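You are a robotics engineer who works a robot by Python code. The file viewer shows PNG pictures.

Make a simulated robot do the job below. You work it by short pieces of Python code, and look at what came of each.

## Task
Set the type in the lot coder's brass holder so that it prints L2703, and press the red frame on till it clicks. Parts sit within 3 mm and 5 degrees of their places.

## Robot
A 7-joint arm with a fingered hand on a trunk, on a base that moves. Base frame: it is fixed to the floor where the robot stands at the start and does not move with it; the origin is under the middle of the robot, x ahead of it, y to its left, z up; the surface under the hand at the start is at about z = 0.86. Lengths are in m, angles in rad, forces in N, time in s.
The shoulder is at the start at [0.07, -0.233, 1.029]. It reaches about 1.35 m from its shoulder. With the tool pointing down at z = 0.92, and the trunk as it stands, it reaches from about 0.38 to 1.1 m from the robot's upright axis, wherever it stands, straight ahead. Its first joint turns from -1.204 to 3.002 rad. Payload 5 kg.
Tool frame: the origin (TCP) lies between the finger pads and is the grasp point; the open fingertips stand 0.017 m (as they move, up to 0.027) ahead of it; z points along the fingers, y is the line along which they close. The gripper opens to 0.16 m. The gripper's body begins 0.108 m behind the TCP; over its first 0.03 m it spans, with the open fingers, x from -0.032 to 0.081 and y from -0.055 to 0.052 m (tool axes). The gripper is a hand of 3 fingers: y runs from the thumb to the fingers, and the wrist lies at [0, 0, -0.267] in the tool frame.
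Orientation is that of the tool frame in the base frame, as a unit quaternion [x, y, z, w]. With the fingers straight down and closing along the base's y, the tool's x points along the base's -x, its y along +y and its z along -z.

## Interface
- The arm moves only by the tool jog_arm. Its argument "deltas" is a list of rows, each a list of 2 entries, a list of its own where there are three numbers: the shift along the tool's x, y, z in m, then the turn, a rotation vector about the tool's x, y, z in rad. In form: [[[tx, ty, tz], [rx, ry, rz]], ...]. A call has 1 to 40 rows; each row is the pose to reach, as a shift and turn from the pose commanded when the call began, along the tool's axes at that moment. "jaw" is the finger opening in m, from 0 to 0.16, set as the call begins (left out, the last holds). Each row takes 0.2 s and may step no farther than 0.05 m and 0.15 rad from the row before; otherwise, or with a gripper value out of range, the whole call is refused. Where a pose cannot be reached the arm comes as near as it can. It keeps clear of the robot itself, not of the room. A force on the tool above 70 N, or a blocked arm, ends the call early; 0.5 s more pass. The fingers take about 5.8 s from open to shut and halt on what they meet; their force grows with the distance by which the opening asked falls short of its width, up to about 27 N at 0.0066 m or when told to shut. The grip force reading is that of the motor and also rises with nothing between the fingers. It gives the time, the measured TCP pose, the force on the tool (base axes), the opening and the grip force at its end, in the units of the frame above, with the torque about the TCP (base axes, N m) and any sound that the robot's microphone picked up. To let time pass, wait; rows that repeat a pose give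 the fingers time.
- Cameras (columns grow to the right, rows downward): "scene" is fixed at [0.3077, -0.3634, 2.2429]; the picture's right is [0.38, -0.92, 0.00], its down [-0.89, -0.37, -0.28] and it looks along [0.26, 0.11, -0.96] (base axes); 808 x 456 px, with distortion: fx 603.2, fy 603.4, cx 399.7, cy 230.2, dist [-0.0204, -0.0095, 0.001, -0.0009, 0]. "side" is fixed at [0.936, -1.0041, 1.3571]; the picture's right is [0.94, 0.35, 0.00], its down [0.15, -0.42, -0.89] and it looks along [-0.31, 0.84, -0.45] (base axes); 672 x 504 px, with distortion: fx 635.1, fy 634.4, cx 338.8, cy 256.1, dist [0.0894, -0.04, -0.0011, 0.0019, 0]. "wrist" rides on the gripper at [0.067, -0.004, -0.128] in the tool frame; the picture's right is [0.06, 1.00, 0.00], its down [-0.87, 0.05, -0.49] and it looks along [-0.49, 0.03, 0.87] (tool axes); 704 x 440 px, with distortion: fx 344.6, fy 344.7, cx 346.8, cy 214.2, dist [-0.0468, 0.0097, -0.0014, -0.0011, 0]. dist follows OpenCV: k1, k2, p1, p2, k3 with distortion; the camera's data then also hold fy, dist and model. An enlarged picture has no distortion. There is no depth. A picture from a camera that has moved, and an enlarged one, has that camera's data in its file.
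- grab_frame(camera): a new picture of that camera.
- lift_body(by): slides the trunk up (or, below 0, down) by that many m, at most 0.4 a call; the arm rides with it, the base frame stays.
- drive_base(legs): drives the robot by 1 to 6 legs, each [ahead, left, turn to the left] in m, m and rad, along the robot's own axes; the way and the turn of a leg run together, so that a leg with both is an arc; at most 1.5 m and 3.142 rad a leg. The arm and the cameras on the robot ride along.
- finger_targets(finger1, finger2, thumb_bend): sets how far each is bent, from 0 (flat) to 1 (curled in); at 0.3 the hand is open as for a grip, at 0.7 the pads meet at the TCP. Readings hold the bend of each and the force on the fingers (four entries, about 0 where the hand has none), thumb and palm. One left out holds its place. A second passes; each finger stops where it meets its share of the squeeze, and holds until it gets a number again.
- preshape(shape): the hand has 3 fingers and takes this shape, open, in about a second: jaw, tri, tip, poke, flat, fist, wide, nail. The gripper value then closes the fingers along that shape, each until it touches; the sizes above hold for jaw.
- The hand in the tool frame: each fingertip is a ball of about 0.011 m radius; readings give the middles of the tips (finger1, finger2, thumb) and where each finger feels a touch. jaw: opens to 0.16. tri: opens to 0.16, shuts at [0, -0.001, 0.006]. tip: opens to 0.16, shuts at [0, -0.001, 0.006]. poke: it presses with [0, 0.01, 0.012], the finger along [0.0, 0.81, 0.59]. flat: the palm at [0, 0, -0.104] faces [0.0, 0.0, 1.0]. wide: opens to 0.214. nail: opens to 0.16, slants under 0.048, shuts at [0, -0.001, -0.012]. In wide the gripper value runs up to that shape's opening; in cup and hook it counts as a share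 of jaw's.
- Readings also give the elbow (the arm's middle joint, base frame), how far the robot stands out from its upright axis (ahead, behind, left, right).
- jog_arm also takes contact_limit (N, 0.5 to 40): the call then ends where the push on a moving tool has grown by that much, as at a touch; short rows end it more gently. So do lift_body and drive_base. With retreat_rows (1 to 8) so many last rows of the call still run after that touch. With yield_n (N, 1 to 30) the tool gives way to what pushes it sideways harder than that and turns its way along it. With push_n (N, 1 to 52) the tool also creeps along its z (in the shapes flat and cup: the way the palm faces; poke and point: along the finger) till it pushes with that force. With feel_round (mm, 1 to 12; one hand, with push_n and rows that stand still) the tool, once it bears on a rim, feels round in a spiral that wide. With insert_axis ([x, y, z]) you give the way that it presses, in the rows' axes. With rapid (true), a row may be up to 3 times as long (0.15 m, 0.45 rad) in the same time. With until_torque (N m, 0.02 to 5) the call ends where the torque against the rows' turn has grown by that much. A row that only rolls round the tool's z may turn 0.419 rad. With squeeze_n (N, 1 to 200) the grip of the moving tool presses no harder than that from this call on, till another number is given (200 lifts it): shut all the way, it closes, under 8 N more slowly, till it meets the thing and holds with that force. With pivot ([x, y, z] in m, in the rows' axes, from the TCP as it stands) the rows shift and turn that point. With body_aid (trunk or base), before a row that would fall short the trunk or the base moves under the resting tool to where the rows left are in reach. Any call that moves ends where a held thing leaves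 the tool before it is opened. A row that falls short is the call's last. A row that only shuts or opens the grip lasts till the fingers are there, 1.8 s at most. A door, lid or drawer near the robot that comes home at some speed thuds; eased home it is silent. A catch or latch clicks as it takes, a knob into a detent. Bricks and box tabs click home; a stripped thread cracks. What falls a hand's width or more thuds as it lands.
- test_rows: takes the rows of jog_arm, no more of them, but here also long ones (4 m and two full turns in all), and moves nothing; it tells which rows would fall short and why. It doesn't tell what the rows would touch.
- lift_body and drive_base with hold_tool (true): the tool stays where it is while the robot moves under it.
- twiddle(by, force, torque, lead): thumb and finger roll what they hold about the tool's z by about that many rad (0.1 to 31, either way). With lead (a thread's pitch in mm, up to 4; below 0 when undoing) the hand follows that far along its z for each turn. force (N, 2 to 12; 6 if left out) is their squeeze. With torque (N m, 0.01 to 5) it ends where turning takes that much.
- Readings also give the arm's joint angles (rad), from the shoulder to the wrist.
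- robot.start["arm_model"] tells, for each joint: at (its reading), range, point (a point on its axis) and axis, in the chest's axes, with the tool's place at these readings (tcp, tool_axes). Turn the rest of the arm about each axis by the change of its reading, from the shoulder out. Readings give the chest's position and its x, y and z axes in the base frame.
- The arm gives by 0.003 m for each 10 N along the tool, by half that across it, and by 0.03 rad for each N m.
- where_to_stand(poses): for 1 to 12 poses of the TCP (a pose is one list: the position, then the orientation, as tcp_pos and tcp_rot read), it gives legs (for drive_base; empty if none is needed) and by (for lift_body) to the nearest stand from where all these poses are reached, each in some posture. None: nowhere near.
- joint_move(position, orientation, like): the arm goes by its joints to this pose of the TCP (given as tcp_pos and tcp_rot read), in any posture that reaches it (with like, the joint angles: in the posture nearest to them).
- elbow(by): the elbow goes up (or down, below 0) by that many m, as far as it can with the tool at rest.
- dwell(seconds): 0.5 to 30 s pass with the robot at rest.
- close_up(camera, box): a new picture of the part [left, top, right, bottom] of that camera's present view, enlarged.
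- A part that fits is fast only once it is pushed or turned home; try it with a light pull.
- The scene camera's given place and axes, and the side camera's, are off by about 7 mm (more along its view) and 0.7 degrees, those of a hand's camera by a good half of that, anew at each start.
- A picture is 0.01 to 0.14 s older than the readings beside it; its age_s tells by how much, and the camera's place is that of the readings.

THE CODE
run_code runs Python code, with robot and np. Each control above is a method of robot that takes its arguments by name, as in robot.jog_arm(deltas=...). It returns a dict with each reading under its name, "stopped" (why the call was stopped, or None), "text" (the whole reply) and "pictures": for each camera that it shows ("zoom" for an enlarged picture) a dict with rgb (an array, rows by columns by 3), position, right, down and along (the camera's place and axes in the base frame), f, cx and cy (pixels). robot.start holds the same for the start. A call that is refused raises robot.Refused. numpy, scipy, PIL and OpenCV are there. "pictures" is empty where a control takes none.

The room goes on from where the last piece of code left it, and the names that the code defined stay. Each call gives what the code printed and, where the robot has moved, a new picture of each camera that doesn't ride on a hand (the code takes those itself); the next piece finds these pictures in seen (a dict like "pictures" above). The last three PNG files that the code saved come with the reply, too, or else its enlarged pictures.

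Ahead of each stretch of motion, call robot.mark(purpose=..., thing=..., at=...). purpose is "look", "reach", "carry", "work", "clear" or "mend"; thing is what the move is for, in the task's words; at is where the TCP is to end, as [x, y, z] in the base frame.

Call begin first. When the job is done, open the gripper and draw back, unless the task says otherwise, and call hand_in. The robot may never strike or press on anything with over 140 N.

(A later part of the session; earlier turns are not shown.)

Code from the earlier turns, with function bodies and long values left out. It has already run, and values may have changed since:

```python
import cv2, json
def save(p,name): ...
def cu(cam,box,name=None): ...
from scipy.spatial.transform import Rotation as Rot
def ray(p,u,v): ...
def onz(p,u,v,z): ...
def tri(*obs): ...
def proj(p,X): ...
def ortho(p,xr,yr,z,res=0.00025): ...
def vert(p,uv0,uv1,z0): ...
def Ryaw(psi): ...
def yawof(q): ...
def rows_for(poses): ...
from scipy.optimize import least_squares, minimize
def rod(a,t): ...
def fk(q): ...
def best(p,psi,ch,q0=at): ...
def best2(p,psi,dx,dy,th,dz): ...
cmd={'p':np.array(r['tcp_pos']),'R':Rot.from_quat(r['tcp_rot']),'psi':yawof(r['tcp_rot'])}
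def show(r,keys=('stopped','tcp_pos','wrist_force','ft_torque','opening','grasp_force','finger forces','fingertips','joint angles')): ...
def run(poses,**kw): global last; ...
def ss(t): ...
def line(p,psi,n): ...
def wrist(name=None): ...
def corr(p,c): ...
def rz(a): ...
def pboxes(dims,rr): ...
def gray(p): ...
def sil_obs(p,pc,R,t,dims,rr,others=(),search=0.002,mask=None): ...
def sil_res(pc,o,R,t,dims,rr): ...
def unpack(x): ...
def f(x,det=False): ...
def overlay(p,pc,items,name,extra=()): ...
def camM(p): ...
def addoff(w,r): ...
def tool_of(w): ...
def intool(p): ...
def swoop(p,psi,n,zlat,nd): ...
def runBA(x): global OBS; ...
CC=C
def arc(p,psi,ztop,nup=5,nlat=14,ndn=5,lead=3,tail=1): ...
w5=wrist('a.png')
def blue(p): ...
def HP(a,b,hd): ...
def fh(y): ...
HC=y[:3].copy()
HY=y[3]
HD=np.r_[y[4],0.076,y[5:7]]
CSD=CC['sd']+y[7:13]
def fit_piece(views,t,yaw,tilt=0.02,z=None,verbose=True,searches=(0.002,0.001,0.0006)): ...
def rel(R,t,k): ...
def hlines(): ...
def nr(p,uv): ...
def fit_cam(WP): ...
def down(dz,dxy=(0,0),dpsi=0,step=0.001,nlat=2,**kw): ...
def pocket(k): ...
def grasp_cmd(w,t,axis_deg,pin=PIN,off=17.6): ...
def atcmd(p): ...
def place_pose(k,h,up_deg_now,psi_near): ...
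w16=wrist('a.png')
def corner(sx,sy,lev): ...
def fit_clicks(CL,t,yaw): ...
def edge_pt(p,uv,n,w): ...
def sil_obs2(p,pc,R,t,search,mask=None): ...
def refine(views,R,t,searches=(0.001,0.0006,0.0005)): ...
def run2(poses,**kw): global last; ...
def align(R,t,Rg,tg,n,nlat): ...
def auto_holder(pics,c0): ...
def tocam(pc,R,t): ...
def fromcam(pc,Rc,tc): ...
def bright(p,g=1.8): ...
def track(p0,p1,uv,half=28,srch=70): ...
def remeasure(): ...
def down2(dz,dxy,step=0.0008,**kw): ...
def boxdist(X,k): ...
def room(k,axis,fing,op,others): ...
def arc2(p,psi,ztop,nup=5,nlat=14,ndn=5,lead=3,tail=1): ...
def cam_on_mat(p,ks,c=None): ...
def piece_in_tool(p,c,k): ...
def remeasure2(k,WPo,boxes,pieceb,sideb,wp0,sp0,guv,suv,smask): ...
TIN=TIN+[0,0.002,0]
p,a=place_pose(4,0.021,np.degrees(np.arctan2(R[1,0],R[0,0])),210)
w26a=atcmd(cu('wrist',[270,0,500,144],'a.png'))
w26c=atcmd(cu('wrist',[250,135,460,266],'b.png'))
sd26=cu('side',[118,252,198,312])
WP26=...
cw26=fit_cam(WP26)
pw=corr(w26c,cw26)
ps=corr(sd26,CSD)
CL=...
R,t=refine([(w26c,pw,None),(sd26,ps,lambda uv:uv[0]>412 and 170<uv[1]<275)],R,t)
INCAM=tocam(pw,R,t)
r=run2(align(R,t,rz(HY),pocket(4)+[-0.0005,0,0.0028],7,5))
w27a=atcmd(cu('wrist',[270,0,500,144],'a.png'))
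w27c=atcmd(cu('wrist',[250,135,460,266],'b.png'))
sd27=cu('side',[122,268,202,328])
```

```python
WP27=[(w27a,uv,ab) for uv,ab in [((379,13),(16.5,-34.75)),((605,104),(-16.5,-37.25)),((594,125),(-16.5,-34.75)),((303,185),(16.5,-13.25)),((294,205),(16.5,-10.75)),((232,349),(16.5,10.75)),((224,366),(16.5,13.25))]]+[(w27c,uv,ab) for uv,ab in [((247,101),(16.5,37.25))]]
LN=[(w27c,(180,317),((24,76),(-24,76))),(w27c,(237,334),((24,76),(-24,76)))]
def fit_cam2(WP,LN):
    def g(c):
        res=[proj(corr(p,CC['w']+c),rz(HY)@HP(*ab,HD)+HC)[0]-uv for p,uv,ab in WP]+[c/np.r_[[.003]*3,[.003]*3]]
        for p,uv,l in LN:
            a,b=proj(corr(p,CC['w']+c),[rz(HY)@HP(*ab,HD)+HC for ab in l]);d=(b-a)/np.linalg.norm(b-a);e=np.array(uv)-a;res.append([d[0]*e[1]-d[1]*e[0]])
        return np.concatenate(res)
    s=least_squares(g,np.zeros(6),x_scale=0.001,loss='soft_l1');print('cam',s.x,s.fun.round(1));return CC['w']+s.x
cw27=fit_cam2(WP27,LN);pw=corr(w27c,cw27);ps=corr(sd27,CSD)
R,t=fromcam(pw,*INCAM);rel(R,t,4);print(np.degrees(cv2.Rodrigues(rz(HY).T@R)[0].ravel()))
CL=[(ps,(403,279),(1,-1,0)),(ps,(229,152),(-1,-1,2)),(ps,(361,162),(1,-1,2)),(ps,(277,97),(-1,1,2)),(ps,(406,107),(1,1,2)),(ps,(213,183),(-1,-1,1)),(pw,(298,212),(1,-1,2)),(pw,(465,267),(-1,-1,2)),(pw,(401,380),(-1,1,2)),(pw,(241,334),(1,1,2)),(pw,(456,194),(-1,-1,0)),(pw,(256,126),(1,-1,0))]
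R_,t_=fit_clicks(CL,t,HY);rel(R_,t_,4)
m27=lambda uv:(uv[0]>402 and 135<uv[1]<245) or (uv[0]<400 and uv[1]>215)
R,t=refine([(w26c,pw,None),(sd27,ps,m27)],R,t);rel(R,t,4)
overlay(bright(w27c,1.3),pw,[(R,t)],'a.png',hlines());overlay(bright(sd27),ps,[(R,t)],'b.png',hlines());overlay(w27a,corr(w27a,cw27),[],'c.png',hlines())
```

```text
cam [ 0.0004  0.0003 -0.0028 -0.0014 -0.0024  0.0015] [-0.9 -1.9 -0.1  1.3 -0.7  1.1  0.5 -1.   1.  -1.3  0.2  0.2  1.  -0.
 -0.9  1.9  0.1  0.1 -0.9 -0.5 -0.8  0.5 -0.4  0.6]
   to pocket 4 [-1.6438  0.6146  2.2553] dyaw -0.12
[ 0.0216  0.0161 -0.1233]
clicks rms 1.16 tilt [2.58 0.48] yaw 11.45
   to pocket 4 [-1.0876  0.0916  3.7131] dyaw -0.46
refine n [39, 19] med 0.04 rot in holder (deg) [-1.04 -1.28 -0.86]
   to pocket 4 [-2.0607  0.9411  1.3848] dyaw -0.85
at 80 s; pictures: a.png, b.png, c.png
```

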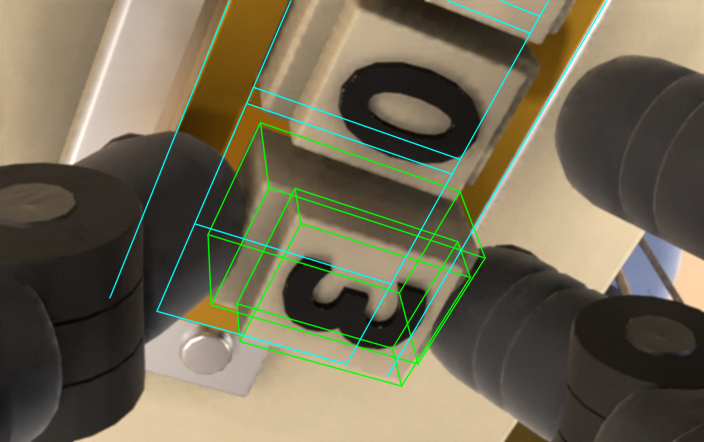

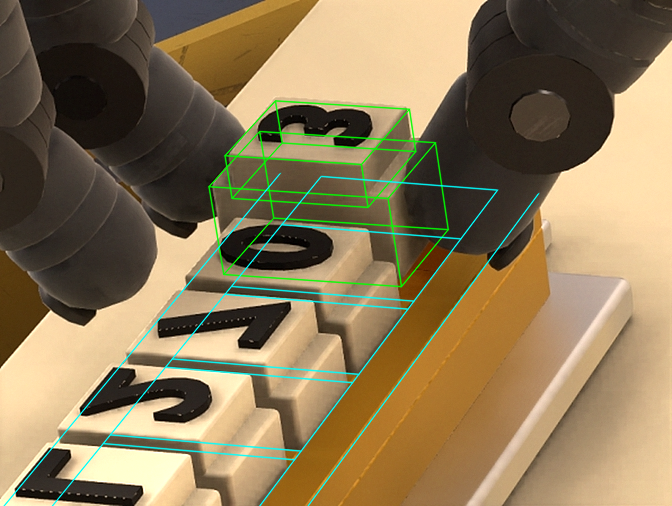

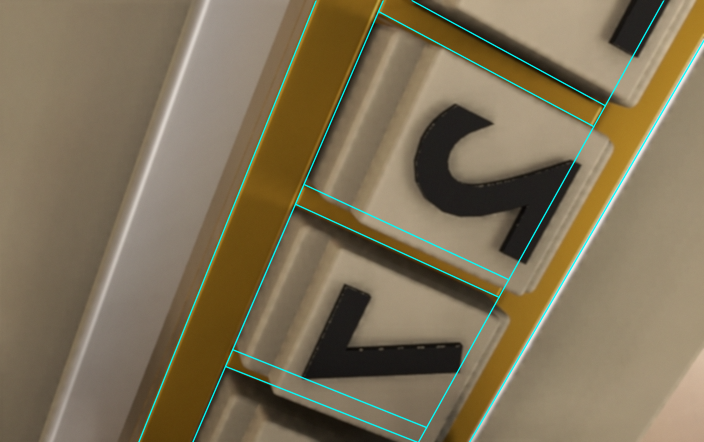

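```python
R,t=fromcam(pw,*INCAM);dr=(t-pw['position']);dr/=np.linalg.norm(dr)
s=least_squares(lambda k:np.concatenate([proj(pc,R@corner(*c)+t+dr*k[0])[0]-uv for pc,uv,c in CL[:6]]),[0.],x_scale=0.001);t=t+dr*s.x[0];print(s.fun.round(1));rel(R,t,4)
INCAM=tocam(pw,R,t);R27,t27=R.copy(),t.copy()
def re27():
    a=atcmd(cu('wrist',[270,0,500,144]));c=atcmd(cu('wrist',[250,135,460,266]));sd=cu('side',[122,268,202,328])
    F=[(w27a,a,(490,190),0.0172),(w27a,a,(370,345),0.0172),(w27c,c,(408,110),0.0172),(w27c,c,(207,350),-0.017)];Xg=R27@[0,0,0.024]+t27
    T=[(p,onz(corr(p,cw27),*uv,HC[2]+h),track(p,q,uv,45 if h>0 else 26,70)[0]) for p,q,uv,h in F];us=track(sd27,sd,(315,127),38,80)[0]-[315,127]
    def g(d):
        res=[proj(corr(p,cw27),X-d)[0]-u for p,X,u in T];res.append(2*(proj(ps,Xg+d)[0]-proj(ps,Xg)[0]-us));return np.concatenate(res)
    s=least_squares(g,np.zeros(3),x_scale=0.001,loss='soft_l1');print(s.fun.round(1),'glyph',track(w27c,c,(355,300),60,30)[0]);t=t27+s.x;rel(R27,t,4)
    save(bright(sd),'a.png');save(bright(c,1.3),'b.png');return t
r=run2(align(R,t,R,pocket(4)+[0,0,0.0013],3,3));t=re27()
e=rz(HY).T@(t-pocket(4))
if abs(e[0])<0.0006 and abs(e[1])<0.0008:
    z0=cmd['p'][2];h0=t[2]
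    r=down2(e[2]+0.0035,pocket(4)-t,contact_limit=3);show(r);t=re27()
    if r['stopped']: cmd['p'][2]=z0+t[2]-h0
```

```text
[-0.9  0.5  2.1 -0.2  3.2  0.2  0.9  0.1  2.7  0.2  1.2 -1.1]
   to pocket 4 [-1.3495  0.1597  3.1029] dyaw -0.12
[ 0.3 -0.5 -0.5  0.  -0.6  0.4 -0.   0.8  0.5 -0.3] glyph [356.7513 300.2332]
   to pocket 4 [-0.264  -0.1735  0.8682] dyaw -0.12
stopped stopped in row 3: the force on the tool changed by as much as was asked; the commanded pose now lies on the row's line, as far along as the tool got
tcp_pos [0.4319, -0.3495, 0.9088]
wrist_force [0.9, 0.0, -0.1]
ft_torque [-0.02, -0.04, -0.02]
opening 0.0479
grasp_force 5.8
finger forces [0.1, 5.0, 0.0, 0.1, 5.7, 0.0]
fingertips [[0.015, 0.0436, 0.0072], [-0.0154, 0.0298, 0.0109], [-0.0004, -0.0187, 0.0062]]
joint angles [2.505, 0.586, -2.169, 2.264, -1.117, 0.686, -0.955]
yaw 212.06 z axis [-0.1262  0.0154 -0.9919] cmd [ 0.4312 -0.3507  0.9088] 212.13
* touch [None, [-0.0123, 0.0213, 0.0085], [-0.0043, -0.0109, 0.0089]]
* joints allow a turn about the tool's z of [3.84, -2.094]
* stopped in row 3 the force on the tool changed by as much as was asked; the commanded pose now lies on the row's line, as far along as the tool got
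[ 0.4 -1.1 -0.6 -0.1 -1.   1.1  1.2  2.3  0.2 -0.4] glyph [357.0413 299.3235]
   to pocket 4 [ 0.2274 -0.0982 -0.1772] dyaw -0.12
at 82 s; pictures: scene, side, a.png, b.png
```

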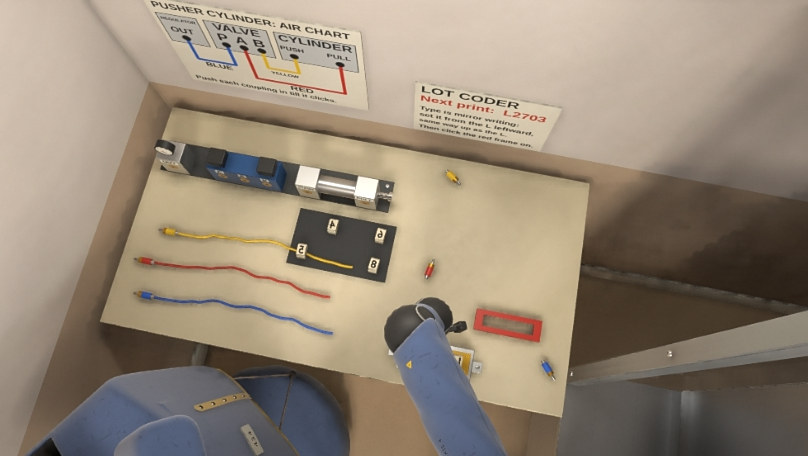

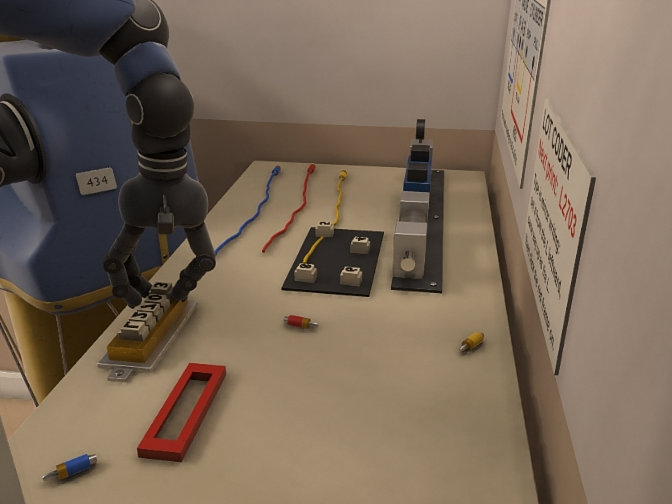

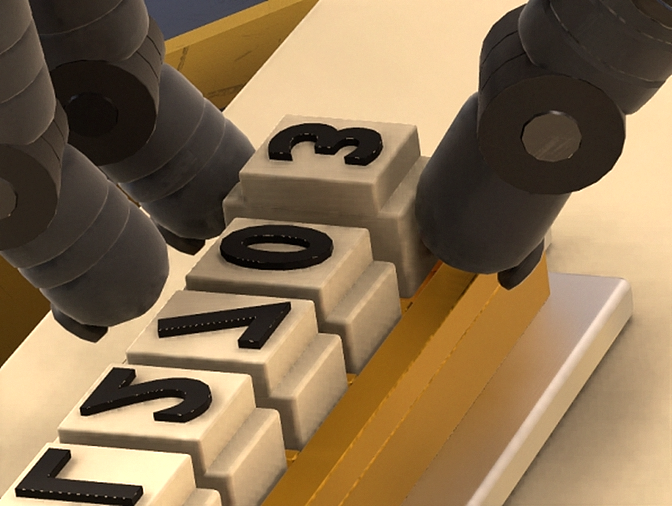

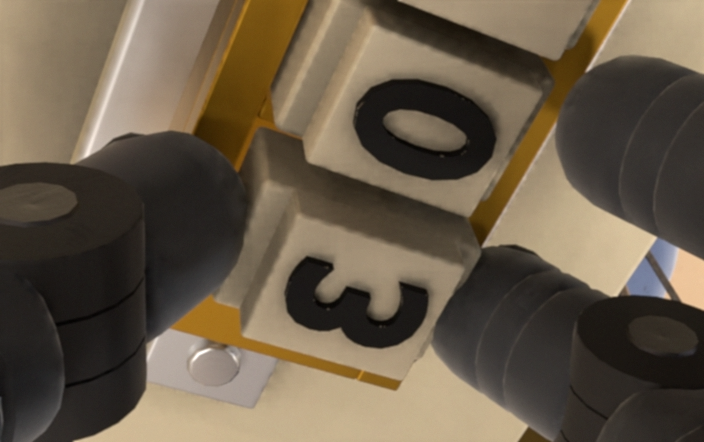

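```python
s=cu('side',[160,290,188,311]);save(bright(s,2.4),'a.png');overlay(bright(s,2.4),corr(s,CSD),[(R27,t)],'b.png',hlines())
c=cu('wrist',[290,150,410,250]);save(bright(c,1.6),'c.png')
```

```text
at 82 s; pictures: a.png, b.png, c.png
```

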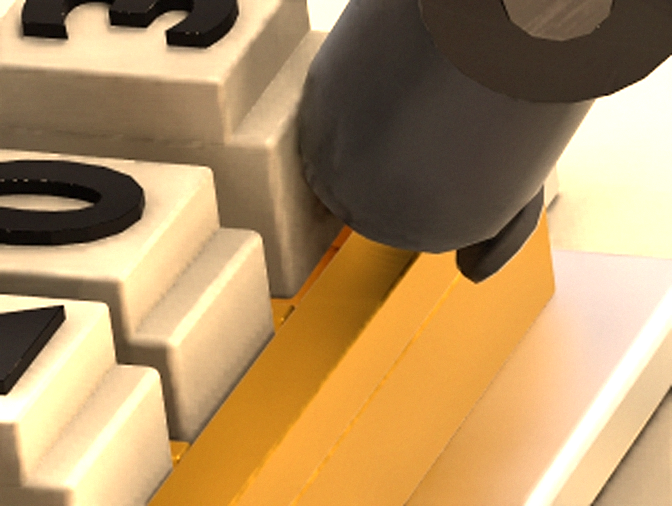

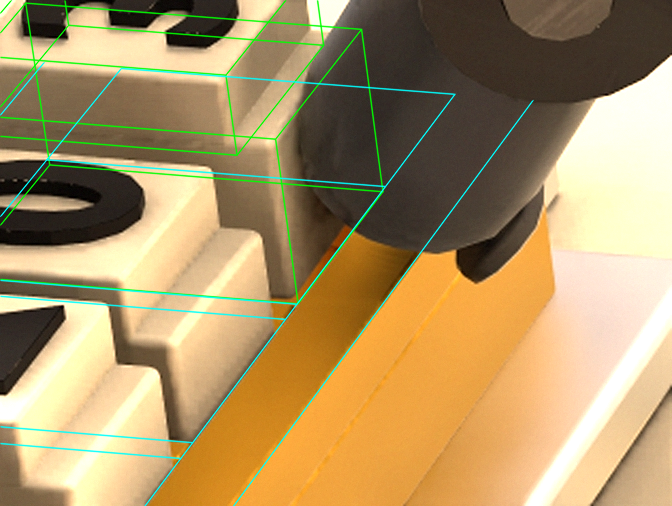

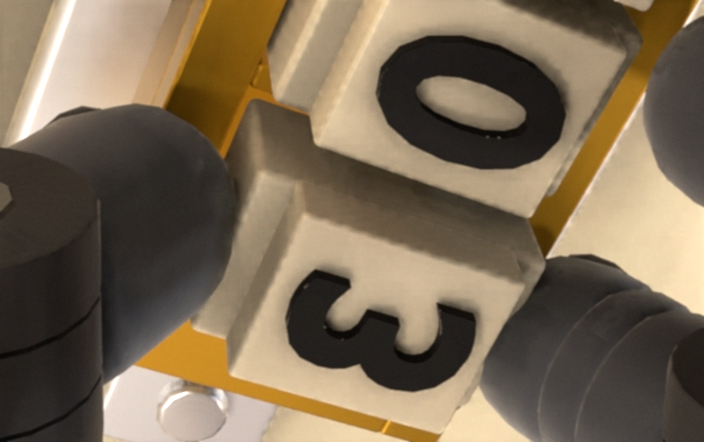

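```python
cc=dict(c);
for k in('position','right','down','along'): cc[k]=w27c[k]
pwc=corr(cc,cw27);pwc['position']=pwc['position']+(t-t27);psc=corr(s,CSD)
pts=[(psc,(300,140)),(psc,(312,190)),(psc,(350,230)),(psc,(390,248)),(psc,(430,253)),(psc,(306,90)),(pwc,(233,195)),(pwc,(224,158)),(pwc,(195,124)),(pwc,(160,105)),(pwc,(226,245))]
f_=least_squares(lambda X:[np.linalg.norm(np.cross(X-p['position'],ray(p,*uv)[1]))-0.0105 for p,uv in pts],t+rz(HY)@[0.025,0,0.013],x_scale=0.001)
print(rz(HY).T@(f_.x-pocket(4))*1e3,f_.fun*1e3)
Rr=cmd['R'].as_matrix()
for q in([0,0,0],[-0.008,0.005,0.0105],[0.008,0.005,0.0105],[-0.0152,0.0485,0.0047]): print(rz(HY).T@(f_.x+Rr@q-pocket(4))*1e3)
overlay(bright(c,1.6),pwc,[(R27,t)],'c.png',hlines())
```

```text
[25.4447  0.1121 12.1587] [ 0.1096  0.1912  0.0016 -0.0055  0.172   0.434  -0.285  -0.0577 -0.1096
 -0.0209 -0.2852]
[25.4447  0.1121 12.1587]
[16.8355  6.3707  2.8871]
[22.2262 -8.6351  1.5578]
[-25.5348  -2.1052  13.4059]
at 82 s; pictures: c.png
```

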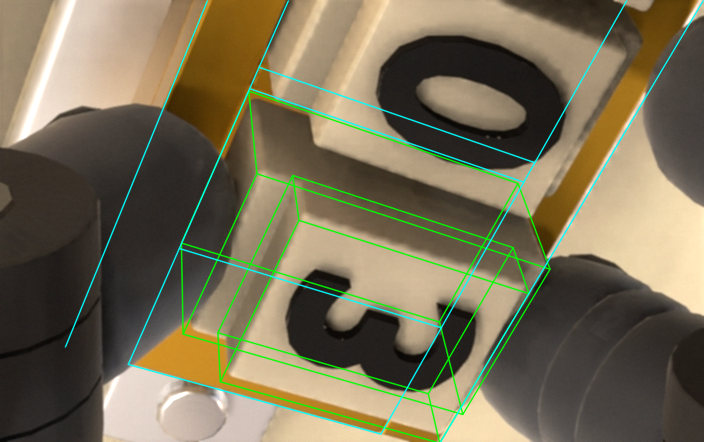

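```python
piv=t+rz(HY)@[0.016,0,0];ax=rz(HY)@[0,1,0];poses=[]
for i in range(1,6):
    Q=Rot.from_rotvec(ax*np.radians(-4)*i/5);poses.append((piv+Q.apply(cmd['p']-piv)+rz(HY)@[-0.0002,0,-0.0008]*i/5,Q*cmd['R']))
r=run2(poses,contact_limit=3.5);show(r)
sd=cu('side',[122,268,202,328]);save(bright(sd),'a.png');s=cu('side',[160,290,188,311]);save(bright(s,2.4),'b.png')
c=cu('wrist',[250,135,460,266]);save(bright(c,1.4),'c.png');print(track(w27c,c,(355,300),60,30))
```

```text
stopped None
tcp_pos [0.4301, -0.3499, 0.9091]
wrist_force [-1.2, -0.6, 0.3]
ft_torque [-0.01, 0.04, 0.02]
opening 0.048
grasp_force 5.4
finger forces [0.0, 6.0, 0.0, 0.0, 4.3, 0.0]
fingertips [[0.015, 0.0436, 0.0072], [-0.0151, 0.0302, 0.0102], [-0.0004, -0.0179, 0.0058]]
joint angles [2.515, 0.63, -2.155, 2.302, -1.096, 0.627, -0.934]
yaw 212.1 z axis [-0.056  0.031 -0.998] cmd [ 0.4299 -0.351   0.9045] 212.04
* touch [None, [-0.0109, 0.0241, 0.0129], [-0.0029, -0.0086, 0.0078]]
* joints allow a turn about the tool's z of [3.84, -2.094]
(array([357.2227, 301.6094], dtype=float32), 0.9904670715332031)
at 83 s; pictures: scene, side, a.png, b.png, c.png
```

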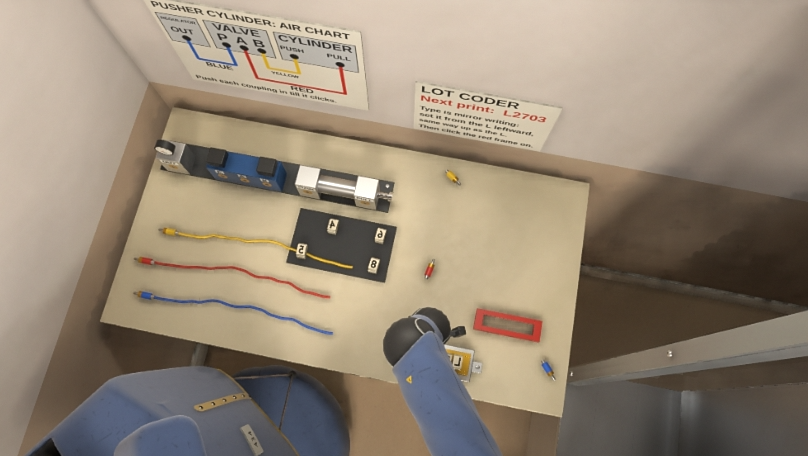

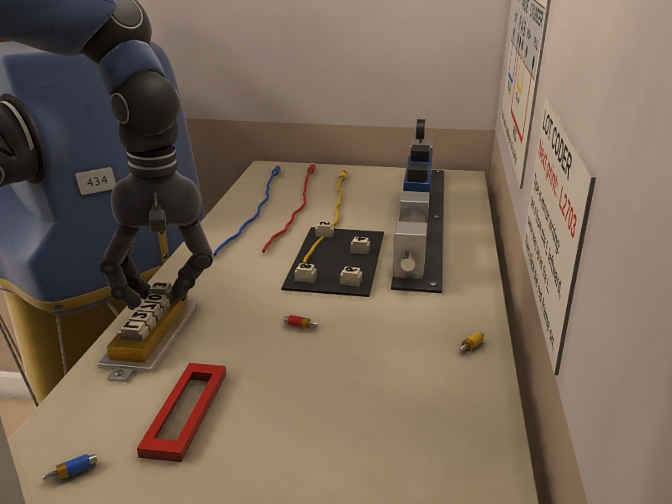

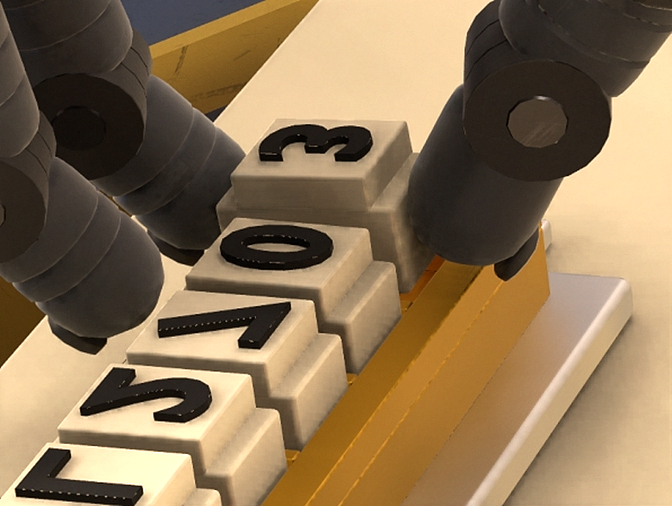

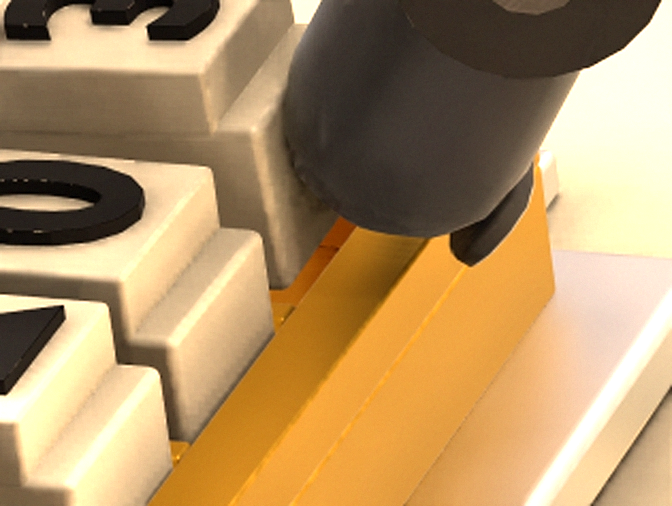

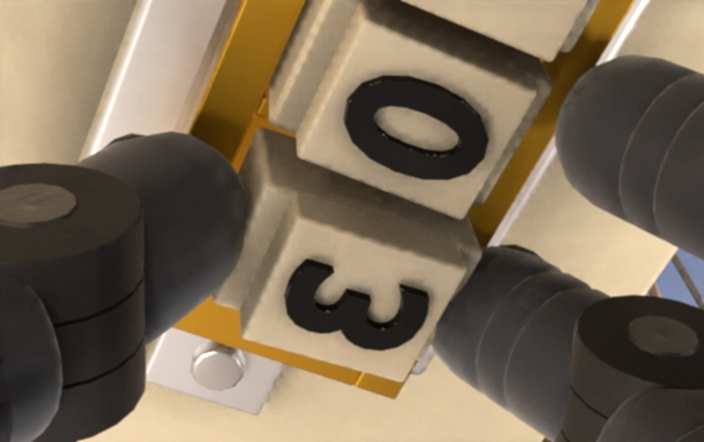

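```python
c=atcmd(c);w28a=atcmd(cu('wrist',[270,0,500,144]));save(w28a,'c.png')
WP28=[(c,(256,114),(16.5,37.25)),(c,(263,99),(16.5,34.75)),(c,(398,399),(-24,76)),(c,(357,386),(-16.5,76))]
for p,uv,ab in WP27[:-1]:
    u,m=track(p,w28a,uv,22,60)
    if m>0.8: WP28.append((w28a,u,ab))
cw28=fit_cam2(WP28,[(c,(172,326),((24,76),(-24,76)))]);pw=corr(c,cw28);ps=corr(sd,CSD)
R,t=fromcam(pw,*INCAM);rel(R,t,4);print(np.degrees(cv2.Rodrigues(rz(HY).T@R)[0].ravel()))
def feet(R,t,k):
    for sx in(-1,1):
        for sy in(-1,1): print('   foot',sx,sy,rz(HY).T@(R@[0.016*sx,0.01*sy,0]+t-pocket(k))*1e3)
feet(R,t,4)
CL=[(ps,(408,292),(1,-1,0)),(ps,(230,175),(-1,-1,2)),(ps,(362,177),(1,-1,2)),(ps,(276,119),(-1,1,2)),(ps,(406,121),(1,1,2)),(ps,(216,208),(-1,-1,1)),(pw,(299,213),(1,-1,2)),(pw,(467,269),(-1,-1,2)),(pw,(403,382),(-1,1,2)),(pw,(241,335),(1,1,2)),(pw,(258,127),(1,-1,0))]
R,t=fit_clicks(CL,t,HY);rel(R,t,4);feet(R,t,4)
overlay(bright(c,1.3),pw,[(R,t)],'a.png',hlines());overlay(bright(sd),ps,[(R,t)],'b.png',hlines())
```

```text
cam [ 0.0002  0.0008 -0.0042 -0.0009 -0.0008 -0.0001] [ 0.3  1.7  0.4  0.6  0.1  0.1 -1.2 -0.5 -2.1 -2.   0.3  0.8 -0.8  1.
 -0.2 -1.5  0.3 -1.3  0.6  0.4  1.1 -0.2  0.1  0.3 -1.4 -0.3 -0.3 -0.
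 -0. ]
   to pocket 4 [ 0.1595 -0.2105 -0.2585] dyaw 0.01
[-0.0013 -3.9688  0.0074]
   foot -1 -1 [-15.8008 -10.2126  -1.3657]
   foot -1 1 [-15.8034   9.7874  -1.3662]
   foot 1 -1 [ 16.1225 -10.2085   0.8492]
   foot 1 1 [16.1199  9.7915  0.8486]
clicks rms 1.04 tilt [ 2.63 -3.13] yaw 12.03
   to pocket 4 [-0.0554 -0.3846  0.2835] dyaw 0.06
   foot -1 -1 [-15.9922 -10.3955  -1.0582]
   foot -1 1 [-16.0553   9.5931  -0.3868]
   foot 1 -1 [ 15.9445 -10.3623   0.9539]
   foot 1 1 [15.8814  9.6263  1.6253]
at 83 s; pictures: c.png, a.png, b.png
```

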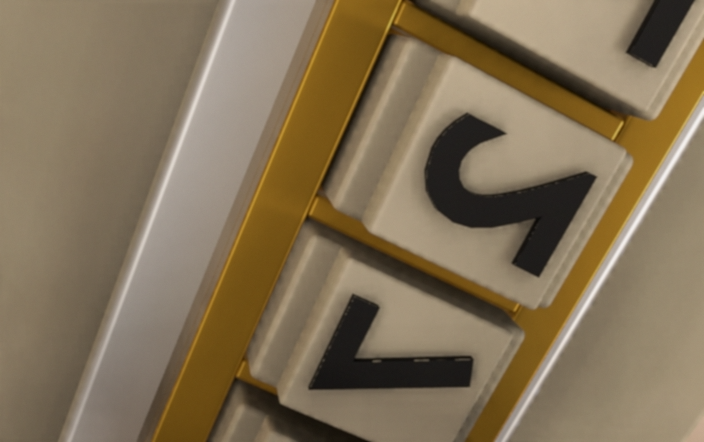

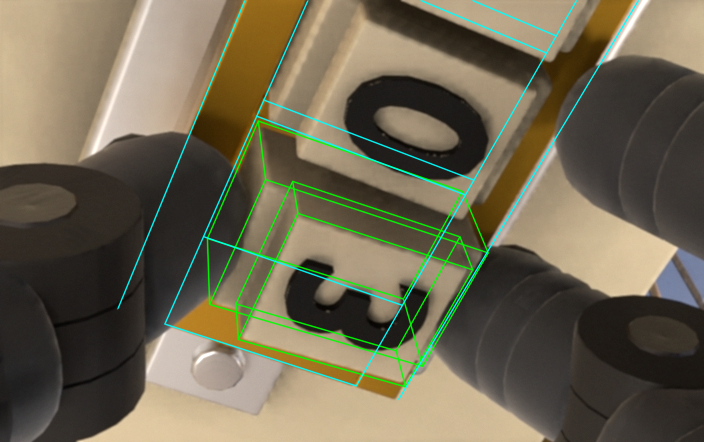

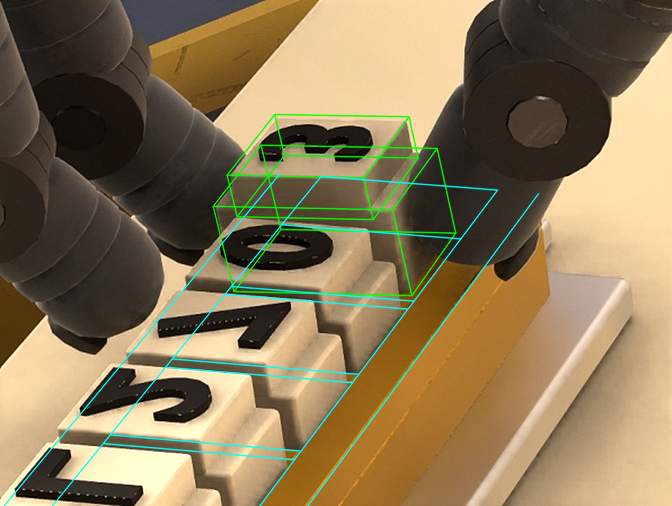

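```python
piv=t+rz(HY)@[-0.022,0,0];poses=[]
for i in range(1,5):
    Q=Rot.from_rotvec(ax*np.radians(1.2)*i/4);poses.append((piv+Q.apply(cmd['p']-piv)+rz(HY)@[-0.0001,0.0002,-0.0022]*i/4,Q*cmd['R']))
r=run2(poses,contact_limit=8);show(r)
if r['stopped']: cmd['p'][2]=r['tcp_pos'][2]-0.003
sd=cu('side',[122,268,202,328]);save(bright(sd),'a.png');s=cu('side',[160,290,188,311]);save(bright(s,2.4),'b.png')
c=cu('wrist',[250,135,460,266]);save(bright(c,1.4),'c.png');print(track(w27c,c,(355,300),60,30))
```

```text
stopped None
tcp_pos [0.4308, -0.3495, 0.907]
wrist_force [-1.8, -0.9, 3.8]
ft_torque [-0.06, 0.09, -0.03]
opening 0.0476
grasp_force 6.6
finger forces [0.0, 8.5, 0.0, 0.0, 5.6, 0.0]
fingertips [[0.015, 0.0436, 0.0072], [-0.0151, 0.0302, 0.0102], [-0.0004, -0.0179, 0.0058]]
joint angles [2.505, 0.618, -2.157, 2.292, -1.1, 0.639, -0.939]
yaw 212.14 z axis [-0.0765  0.031  -0.9966] cmd [ 0.43   -0.3507  0.9017] 212.06
* touch [None, [-0.0119, 0.0255, 0.0161], [-0.0034, -0.0118, 0.0104]]
* joints allow a turn about the tool's z of [3.84, -2.094]
(array([362.952 , 301.6753], dtype=float32), 0.9839840531349182)
at 84 s; pictures: scene, side, a.png, b.png, c.png
```

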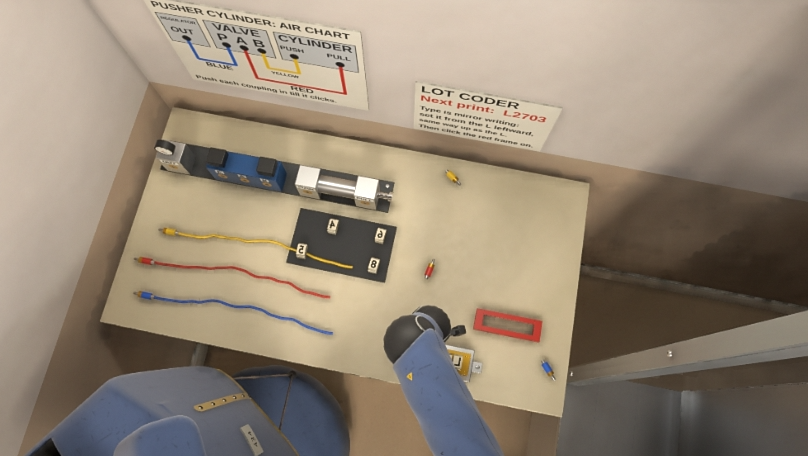

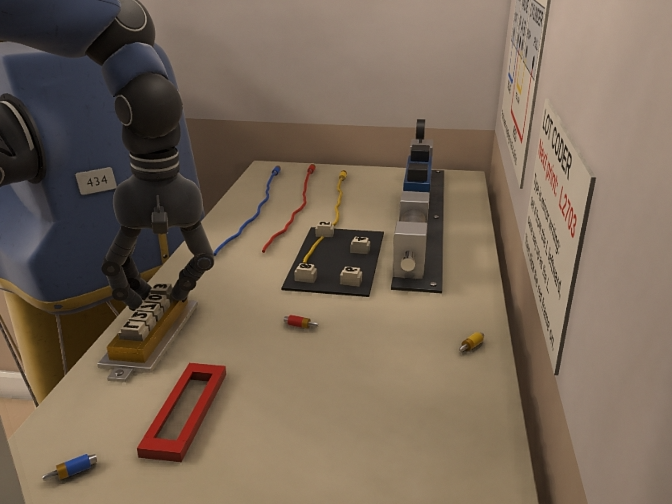

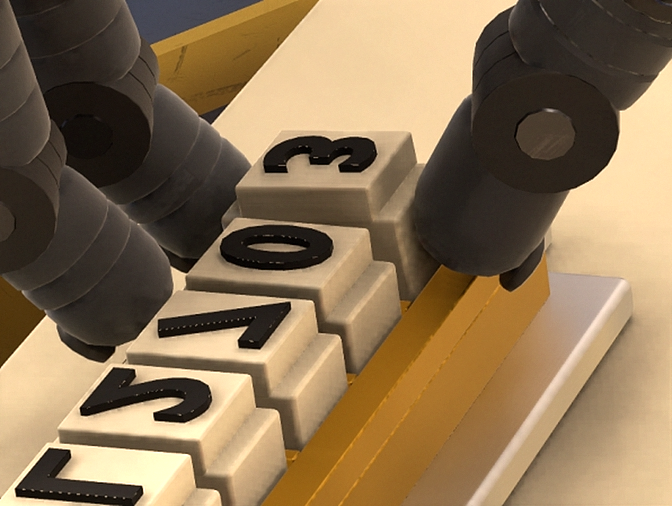

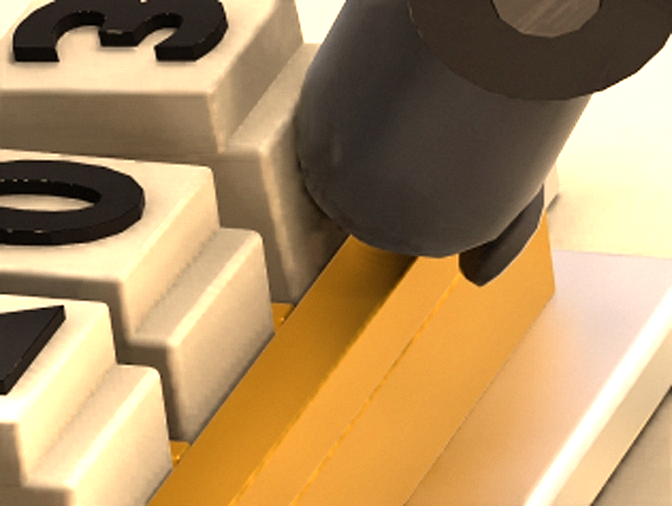

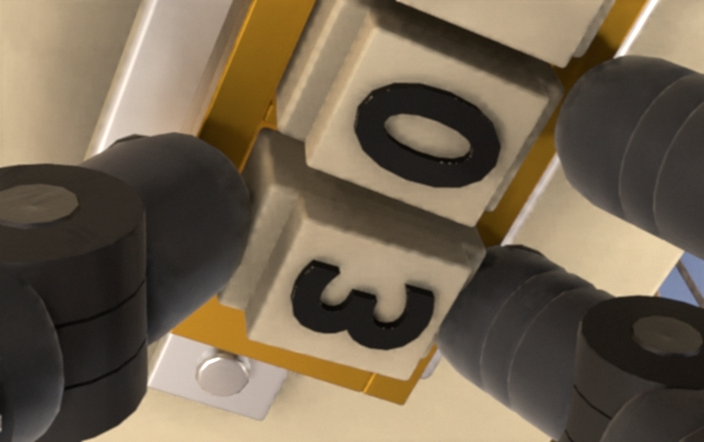

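```python
robot.mark(purpose='clear',thing='type 3',at=cmd['p'].tolist())
r=robot.finger_targets(finger2=0.56,thumb_bend=0.6,finger1=0.53);show(r)
sd=cu('side',[105,278,201,350]);overlay(bright(sd),corr(sd,CSD),[(rz(HY),pocket(4)-[0,0,0.0067])],'a.png')
sdF=cu('side',[115,358,255,463],'b.png');scF=cu('scene',[445,288,579,364],'c.png')
```

```text
stopped None
tcp_pos [0.4307, -0.3481, 0.9061]
wrist_force [-0.2, 0.7, -0.5]
ft_torque [-0.02, -0.01, 0.01]
opening 0.0624
grasp_force 0.0
finger forces [0.0, 0.0, 0.0, 0.1, 0.1, 0.1]
fingertips [[0.015, 0.0443, 0.0072], [-0.0148, 0.041, 0.0094], [-0.0002, -0.0315, 0.0052]]
joint angles [2.505, 0.62, -2.157, 2.293, -1.098, 0.635, -0.935]
yaw 212.03 z axis [-0.0737  0.0318 -0.9968] cmd [ 0.43   -0.3507  0.9017] 212.06
* mean force [-0.32, -0.21, 1.01]
at 86 s; pictures: scene, side, a.png, b.png, c.png
```

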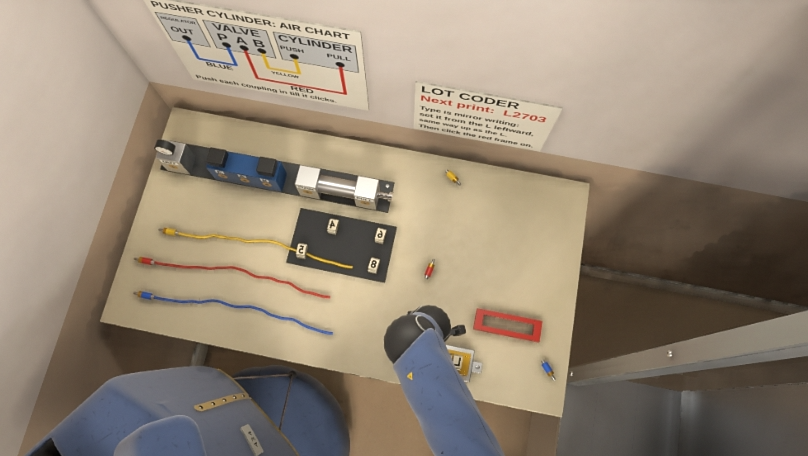

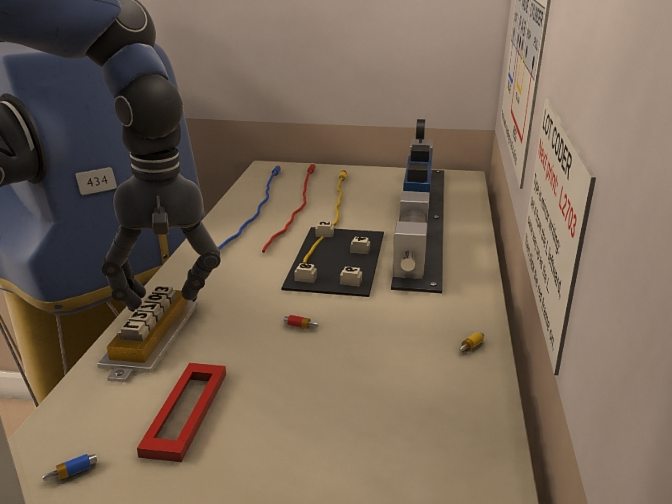

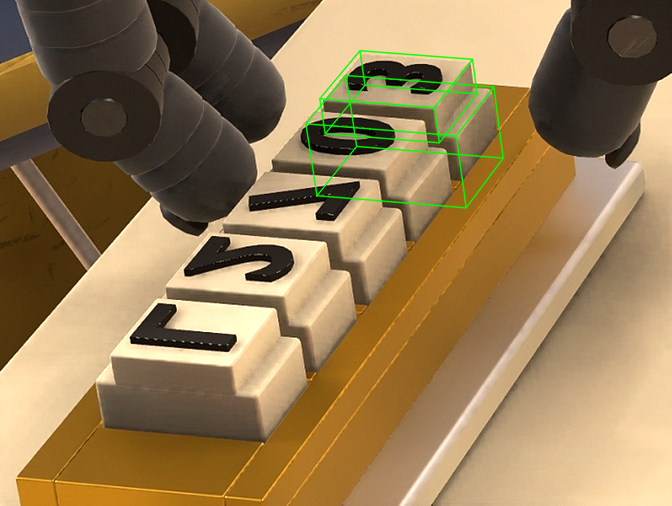

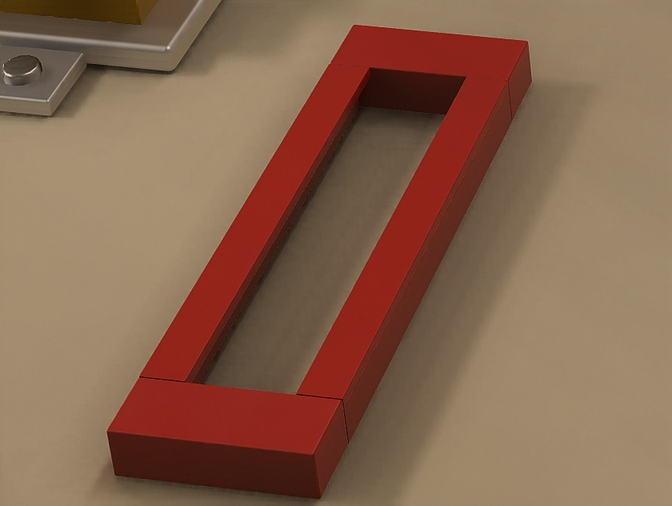

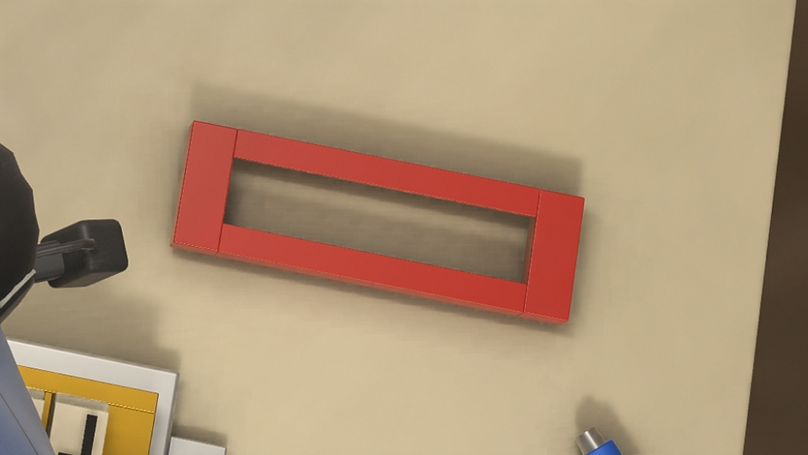

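```python
a_=corr(scF,CC['sc']);b_=corr(sdF,CSD)
FP=[((194,121),(528,42),(1,1,0)),((172,243),(354,25),(-1,1,0)),((585,198),(313,455),(1,-1,0)),((569,319),(107,432),(-1,-1,0)),((235,159),(465,77),(1,1,1)),((223,223),(370,68),(-1,1,1)),((535,216),(296,394),(1,-1,1)),((526,283),(185,382),(-1,-1,1))]
Q=np.array([tri((a_,*u),(b_,*v))[0] for u,v,_ in FP]);print(Q)
FC=Q[:4].mean(0);d=Q[0]+Q[1]-Q[2]-Q[3];FY=np.arctan2(d[1],d[0])-np.pi/2;print(FC,np.degrees(FY));print((Q-FC)@rz(FY)*1e3)
print(vert(b_,(313,455),(320,498),FC[2]),vert(b_,(107,432),(114,474),FC[2]))
s=cu('side',[175,362,231,404]);save(bright(s,1.8),'a.png')
save(cv2.resize(w16['rgb'][0:140,0:200],None,fx=3.5,fy=3.5,interpolation=cv2.INTER_CUBIC),'b.png')
save(cv2.resize(w5['rgb'][235:335,0:160],None,fx=4,fy=4,interpolation=cv2.INTER_CUBIC),'c.png')
```

```text
[[ 0.5753 -0.4408  0.8725]
 [ 0.5281 -0.45    0.8721]
 [ 0.6069 -0.5902  0.873 ]
 [ 0.5606 -0.6001  0.8732]
 [ 0.5679 -0.4605  0.873 ]
 [ 0.5428 -0.4653  0.8727]
 [ 0.5927 -0.575   0.8728]
 [ 0.5671 -0.5804  0.8728]]
[ 0.5677 -0.5203  0.8727] 12.072287082172705
[[ 24.0761  76.1518  -0.2546]
 [-24.0761  77.0148  -0.5802]
 [ 23.6684 -76.5896   0.3401]
 [-23.6684 -76.5771   0.4947]
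 [ 12.652   58.3989   0.311 ]
 [-12.8765  58.9664   0.0369]
 [ 12.9486 -58.6866   0.1096]
 [-13.2137 -58.6931   0.1331]]
-0.012589710071695182 -0.012251741782364323
at 86 s; pictures: a.png, b.png, c.png
```

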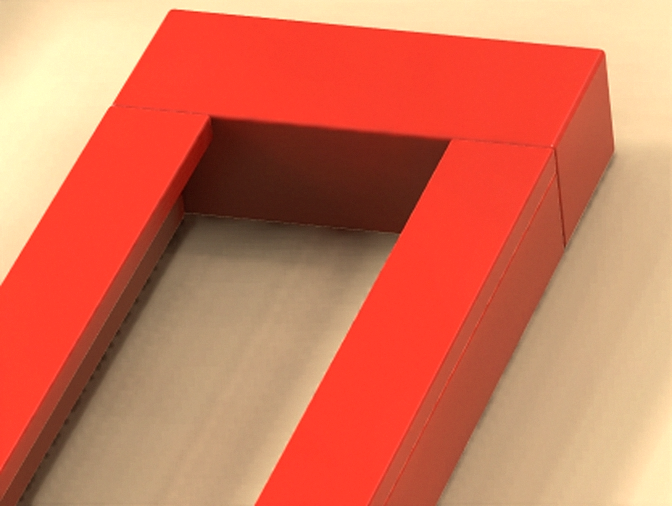

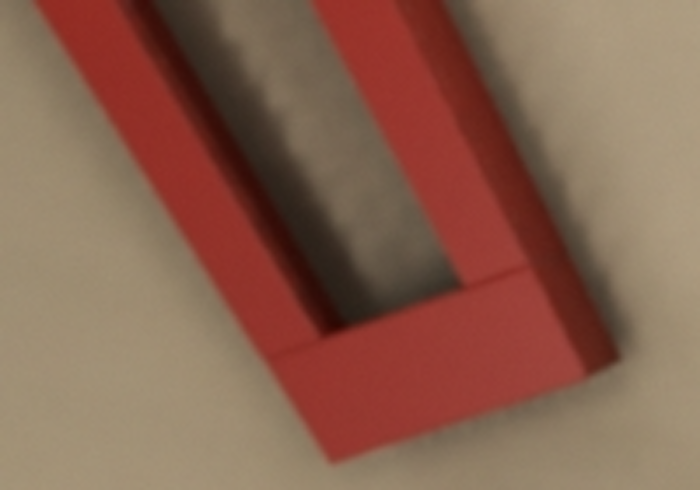

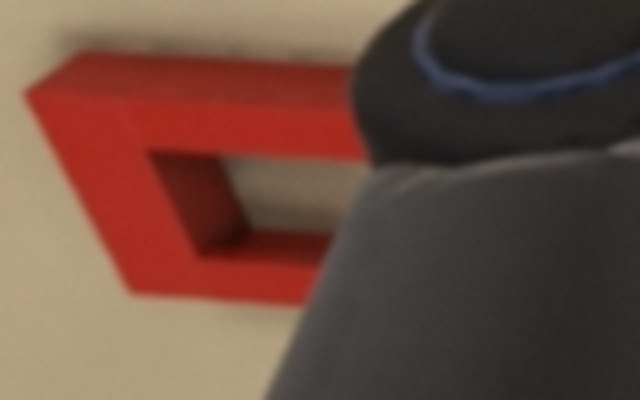

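```python
robot.mark(purpose='reach',thing='red frame',at=[FC[0],FC[1],0.879])
r=run2(arc2([FC[0],FC[1]-0.001,0.903],192.0,0.94,nup=5,nlat=10,ndn=6,lead=3,tail=1),squeeze_n=10);show(r)
w29=wrist('a.png');w29a=atcmd(cu('wrist',[230,10,470,160],'b.png'));w29b=atcmd(cu('wrist',[220,185,460,335],'c.png'))
```

```text
stopped None
tcp_pos [0.569, -0.5205, 0.9082]
wrist_force [-0.7, 0.3, -1.0]
ft_torque [0.0, -0.01, -0.04]
opening 0.0627
grasp_force 0.1
finger forces [0.0, 0.0, 0.1, 0.0, 0.0, 0.1]
fingertips [[0.015, 0.0443, 0.0072], [-0.0156, 0.0378, 0.0055], [-0.0002, -0.0315, 0.0052]]
joint angles [2.44, 0.621, -2.34, 1.899, -1.176, 0.574, -1.056]
yaw 192.34 z axis [ 0.0013  0.0016 -1.    ] cmd [ 0.5677 -0.5213  0.903 ] 192.0
* joints allow a turn about the tool's z of [4.014, -1.92]
at 89 s; pictures: scene, side, a.png, b.png, c.png
```

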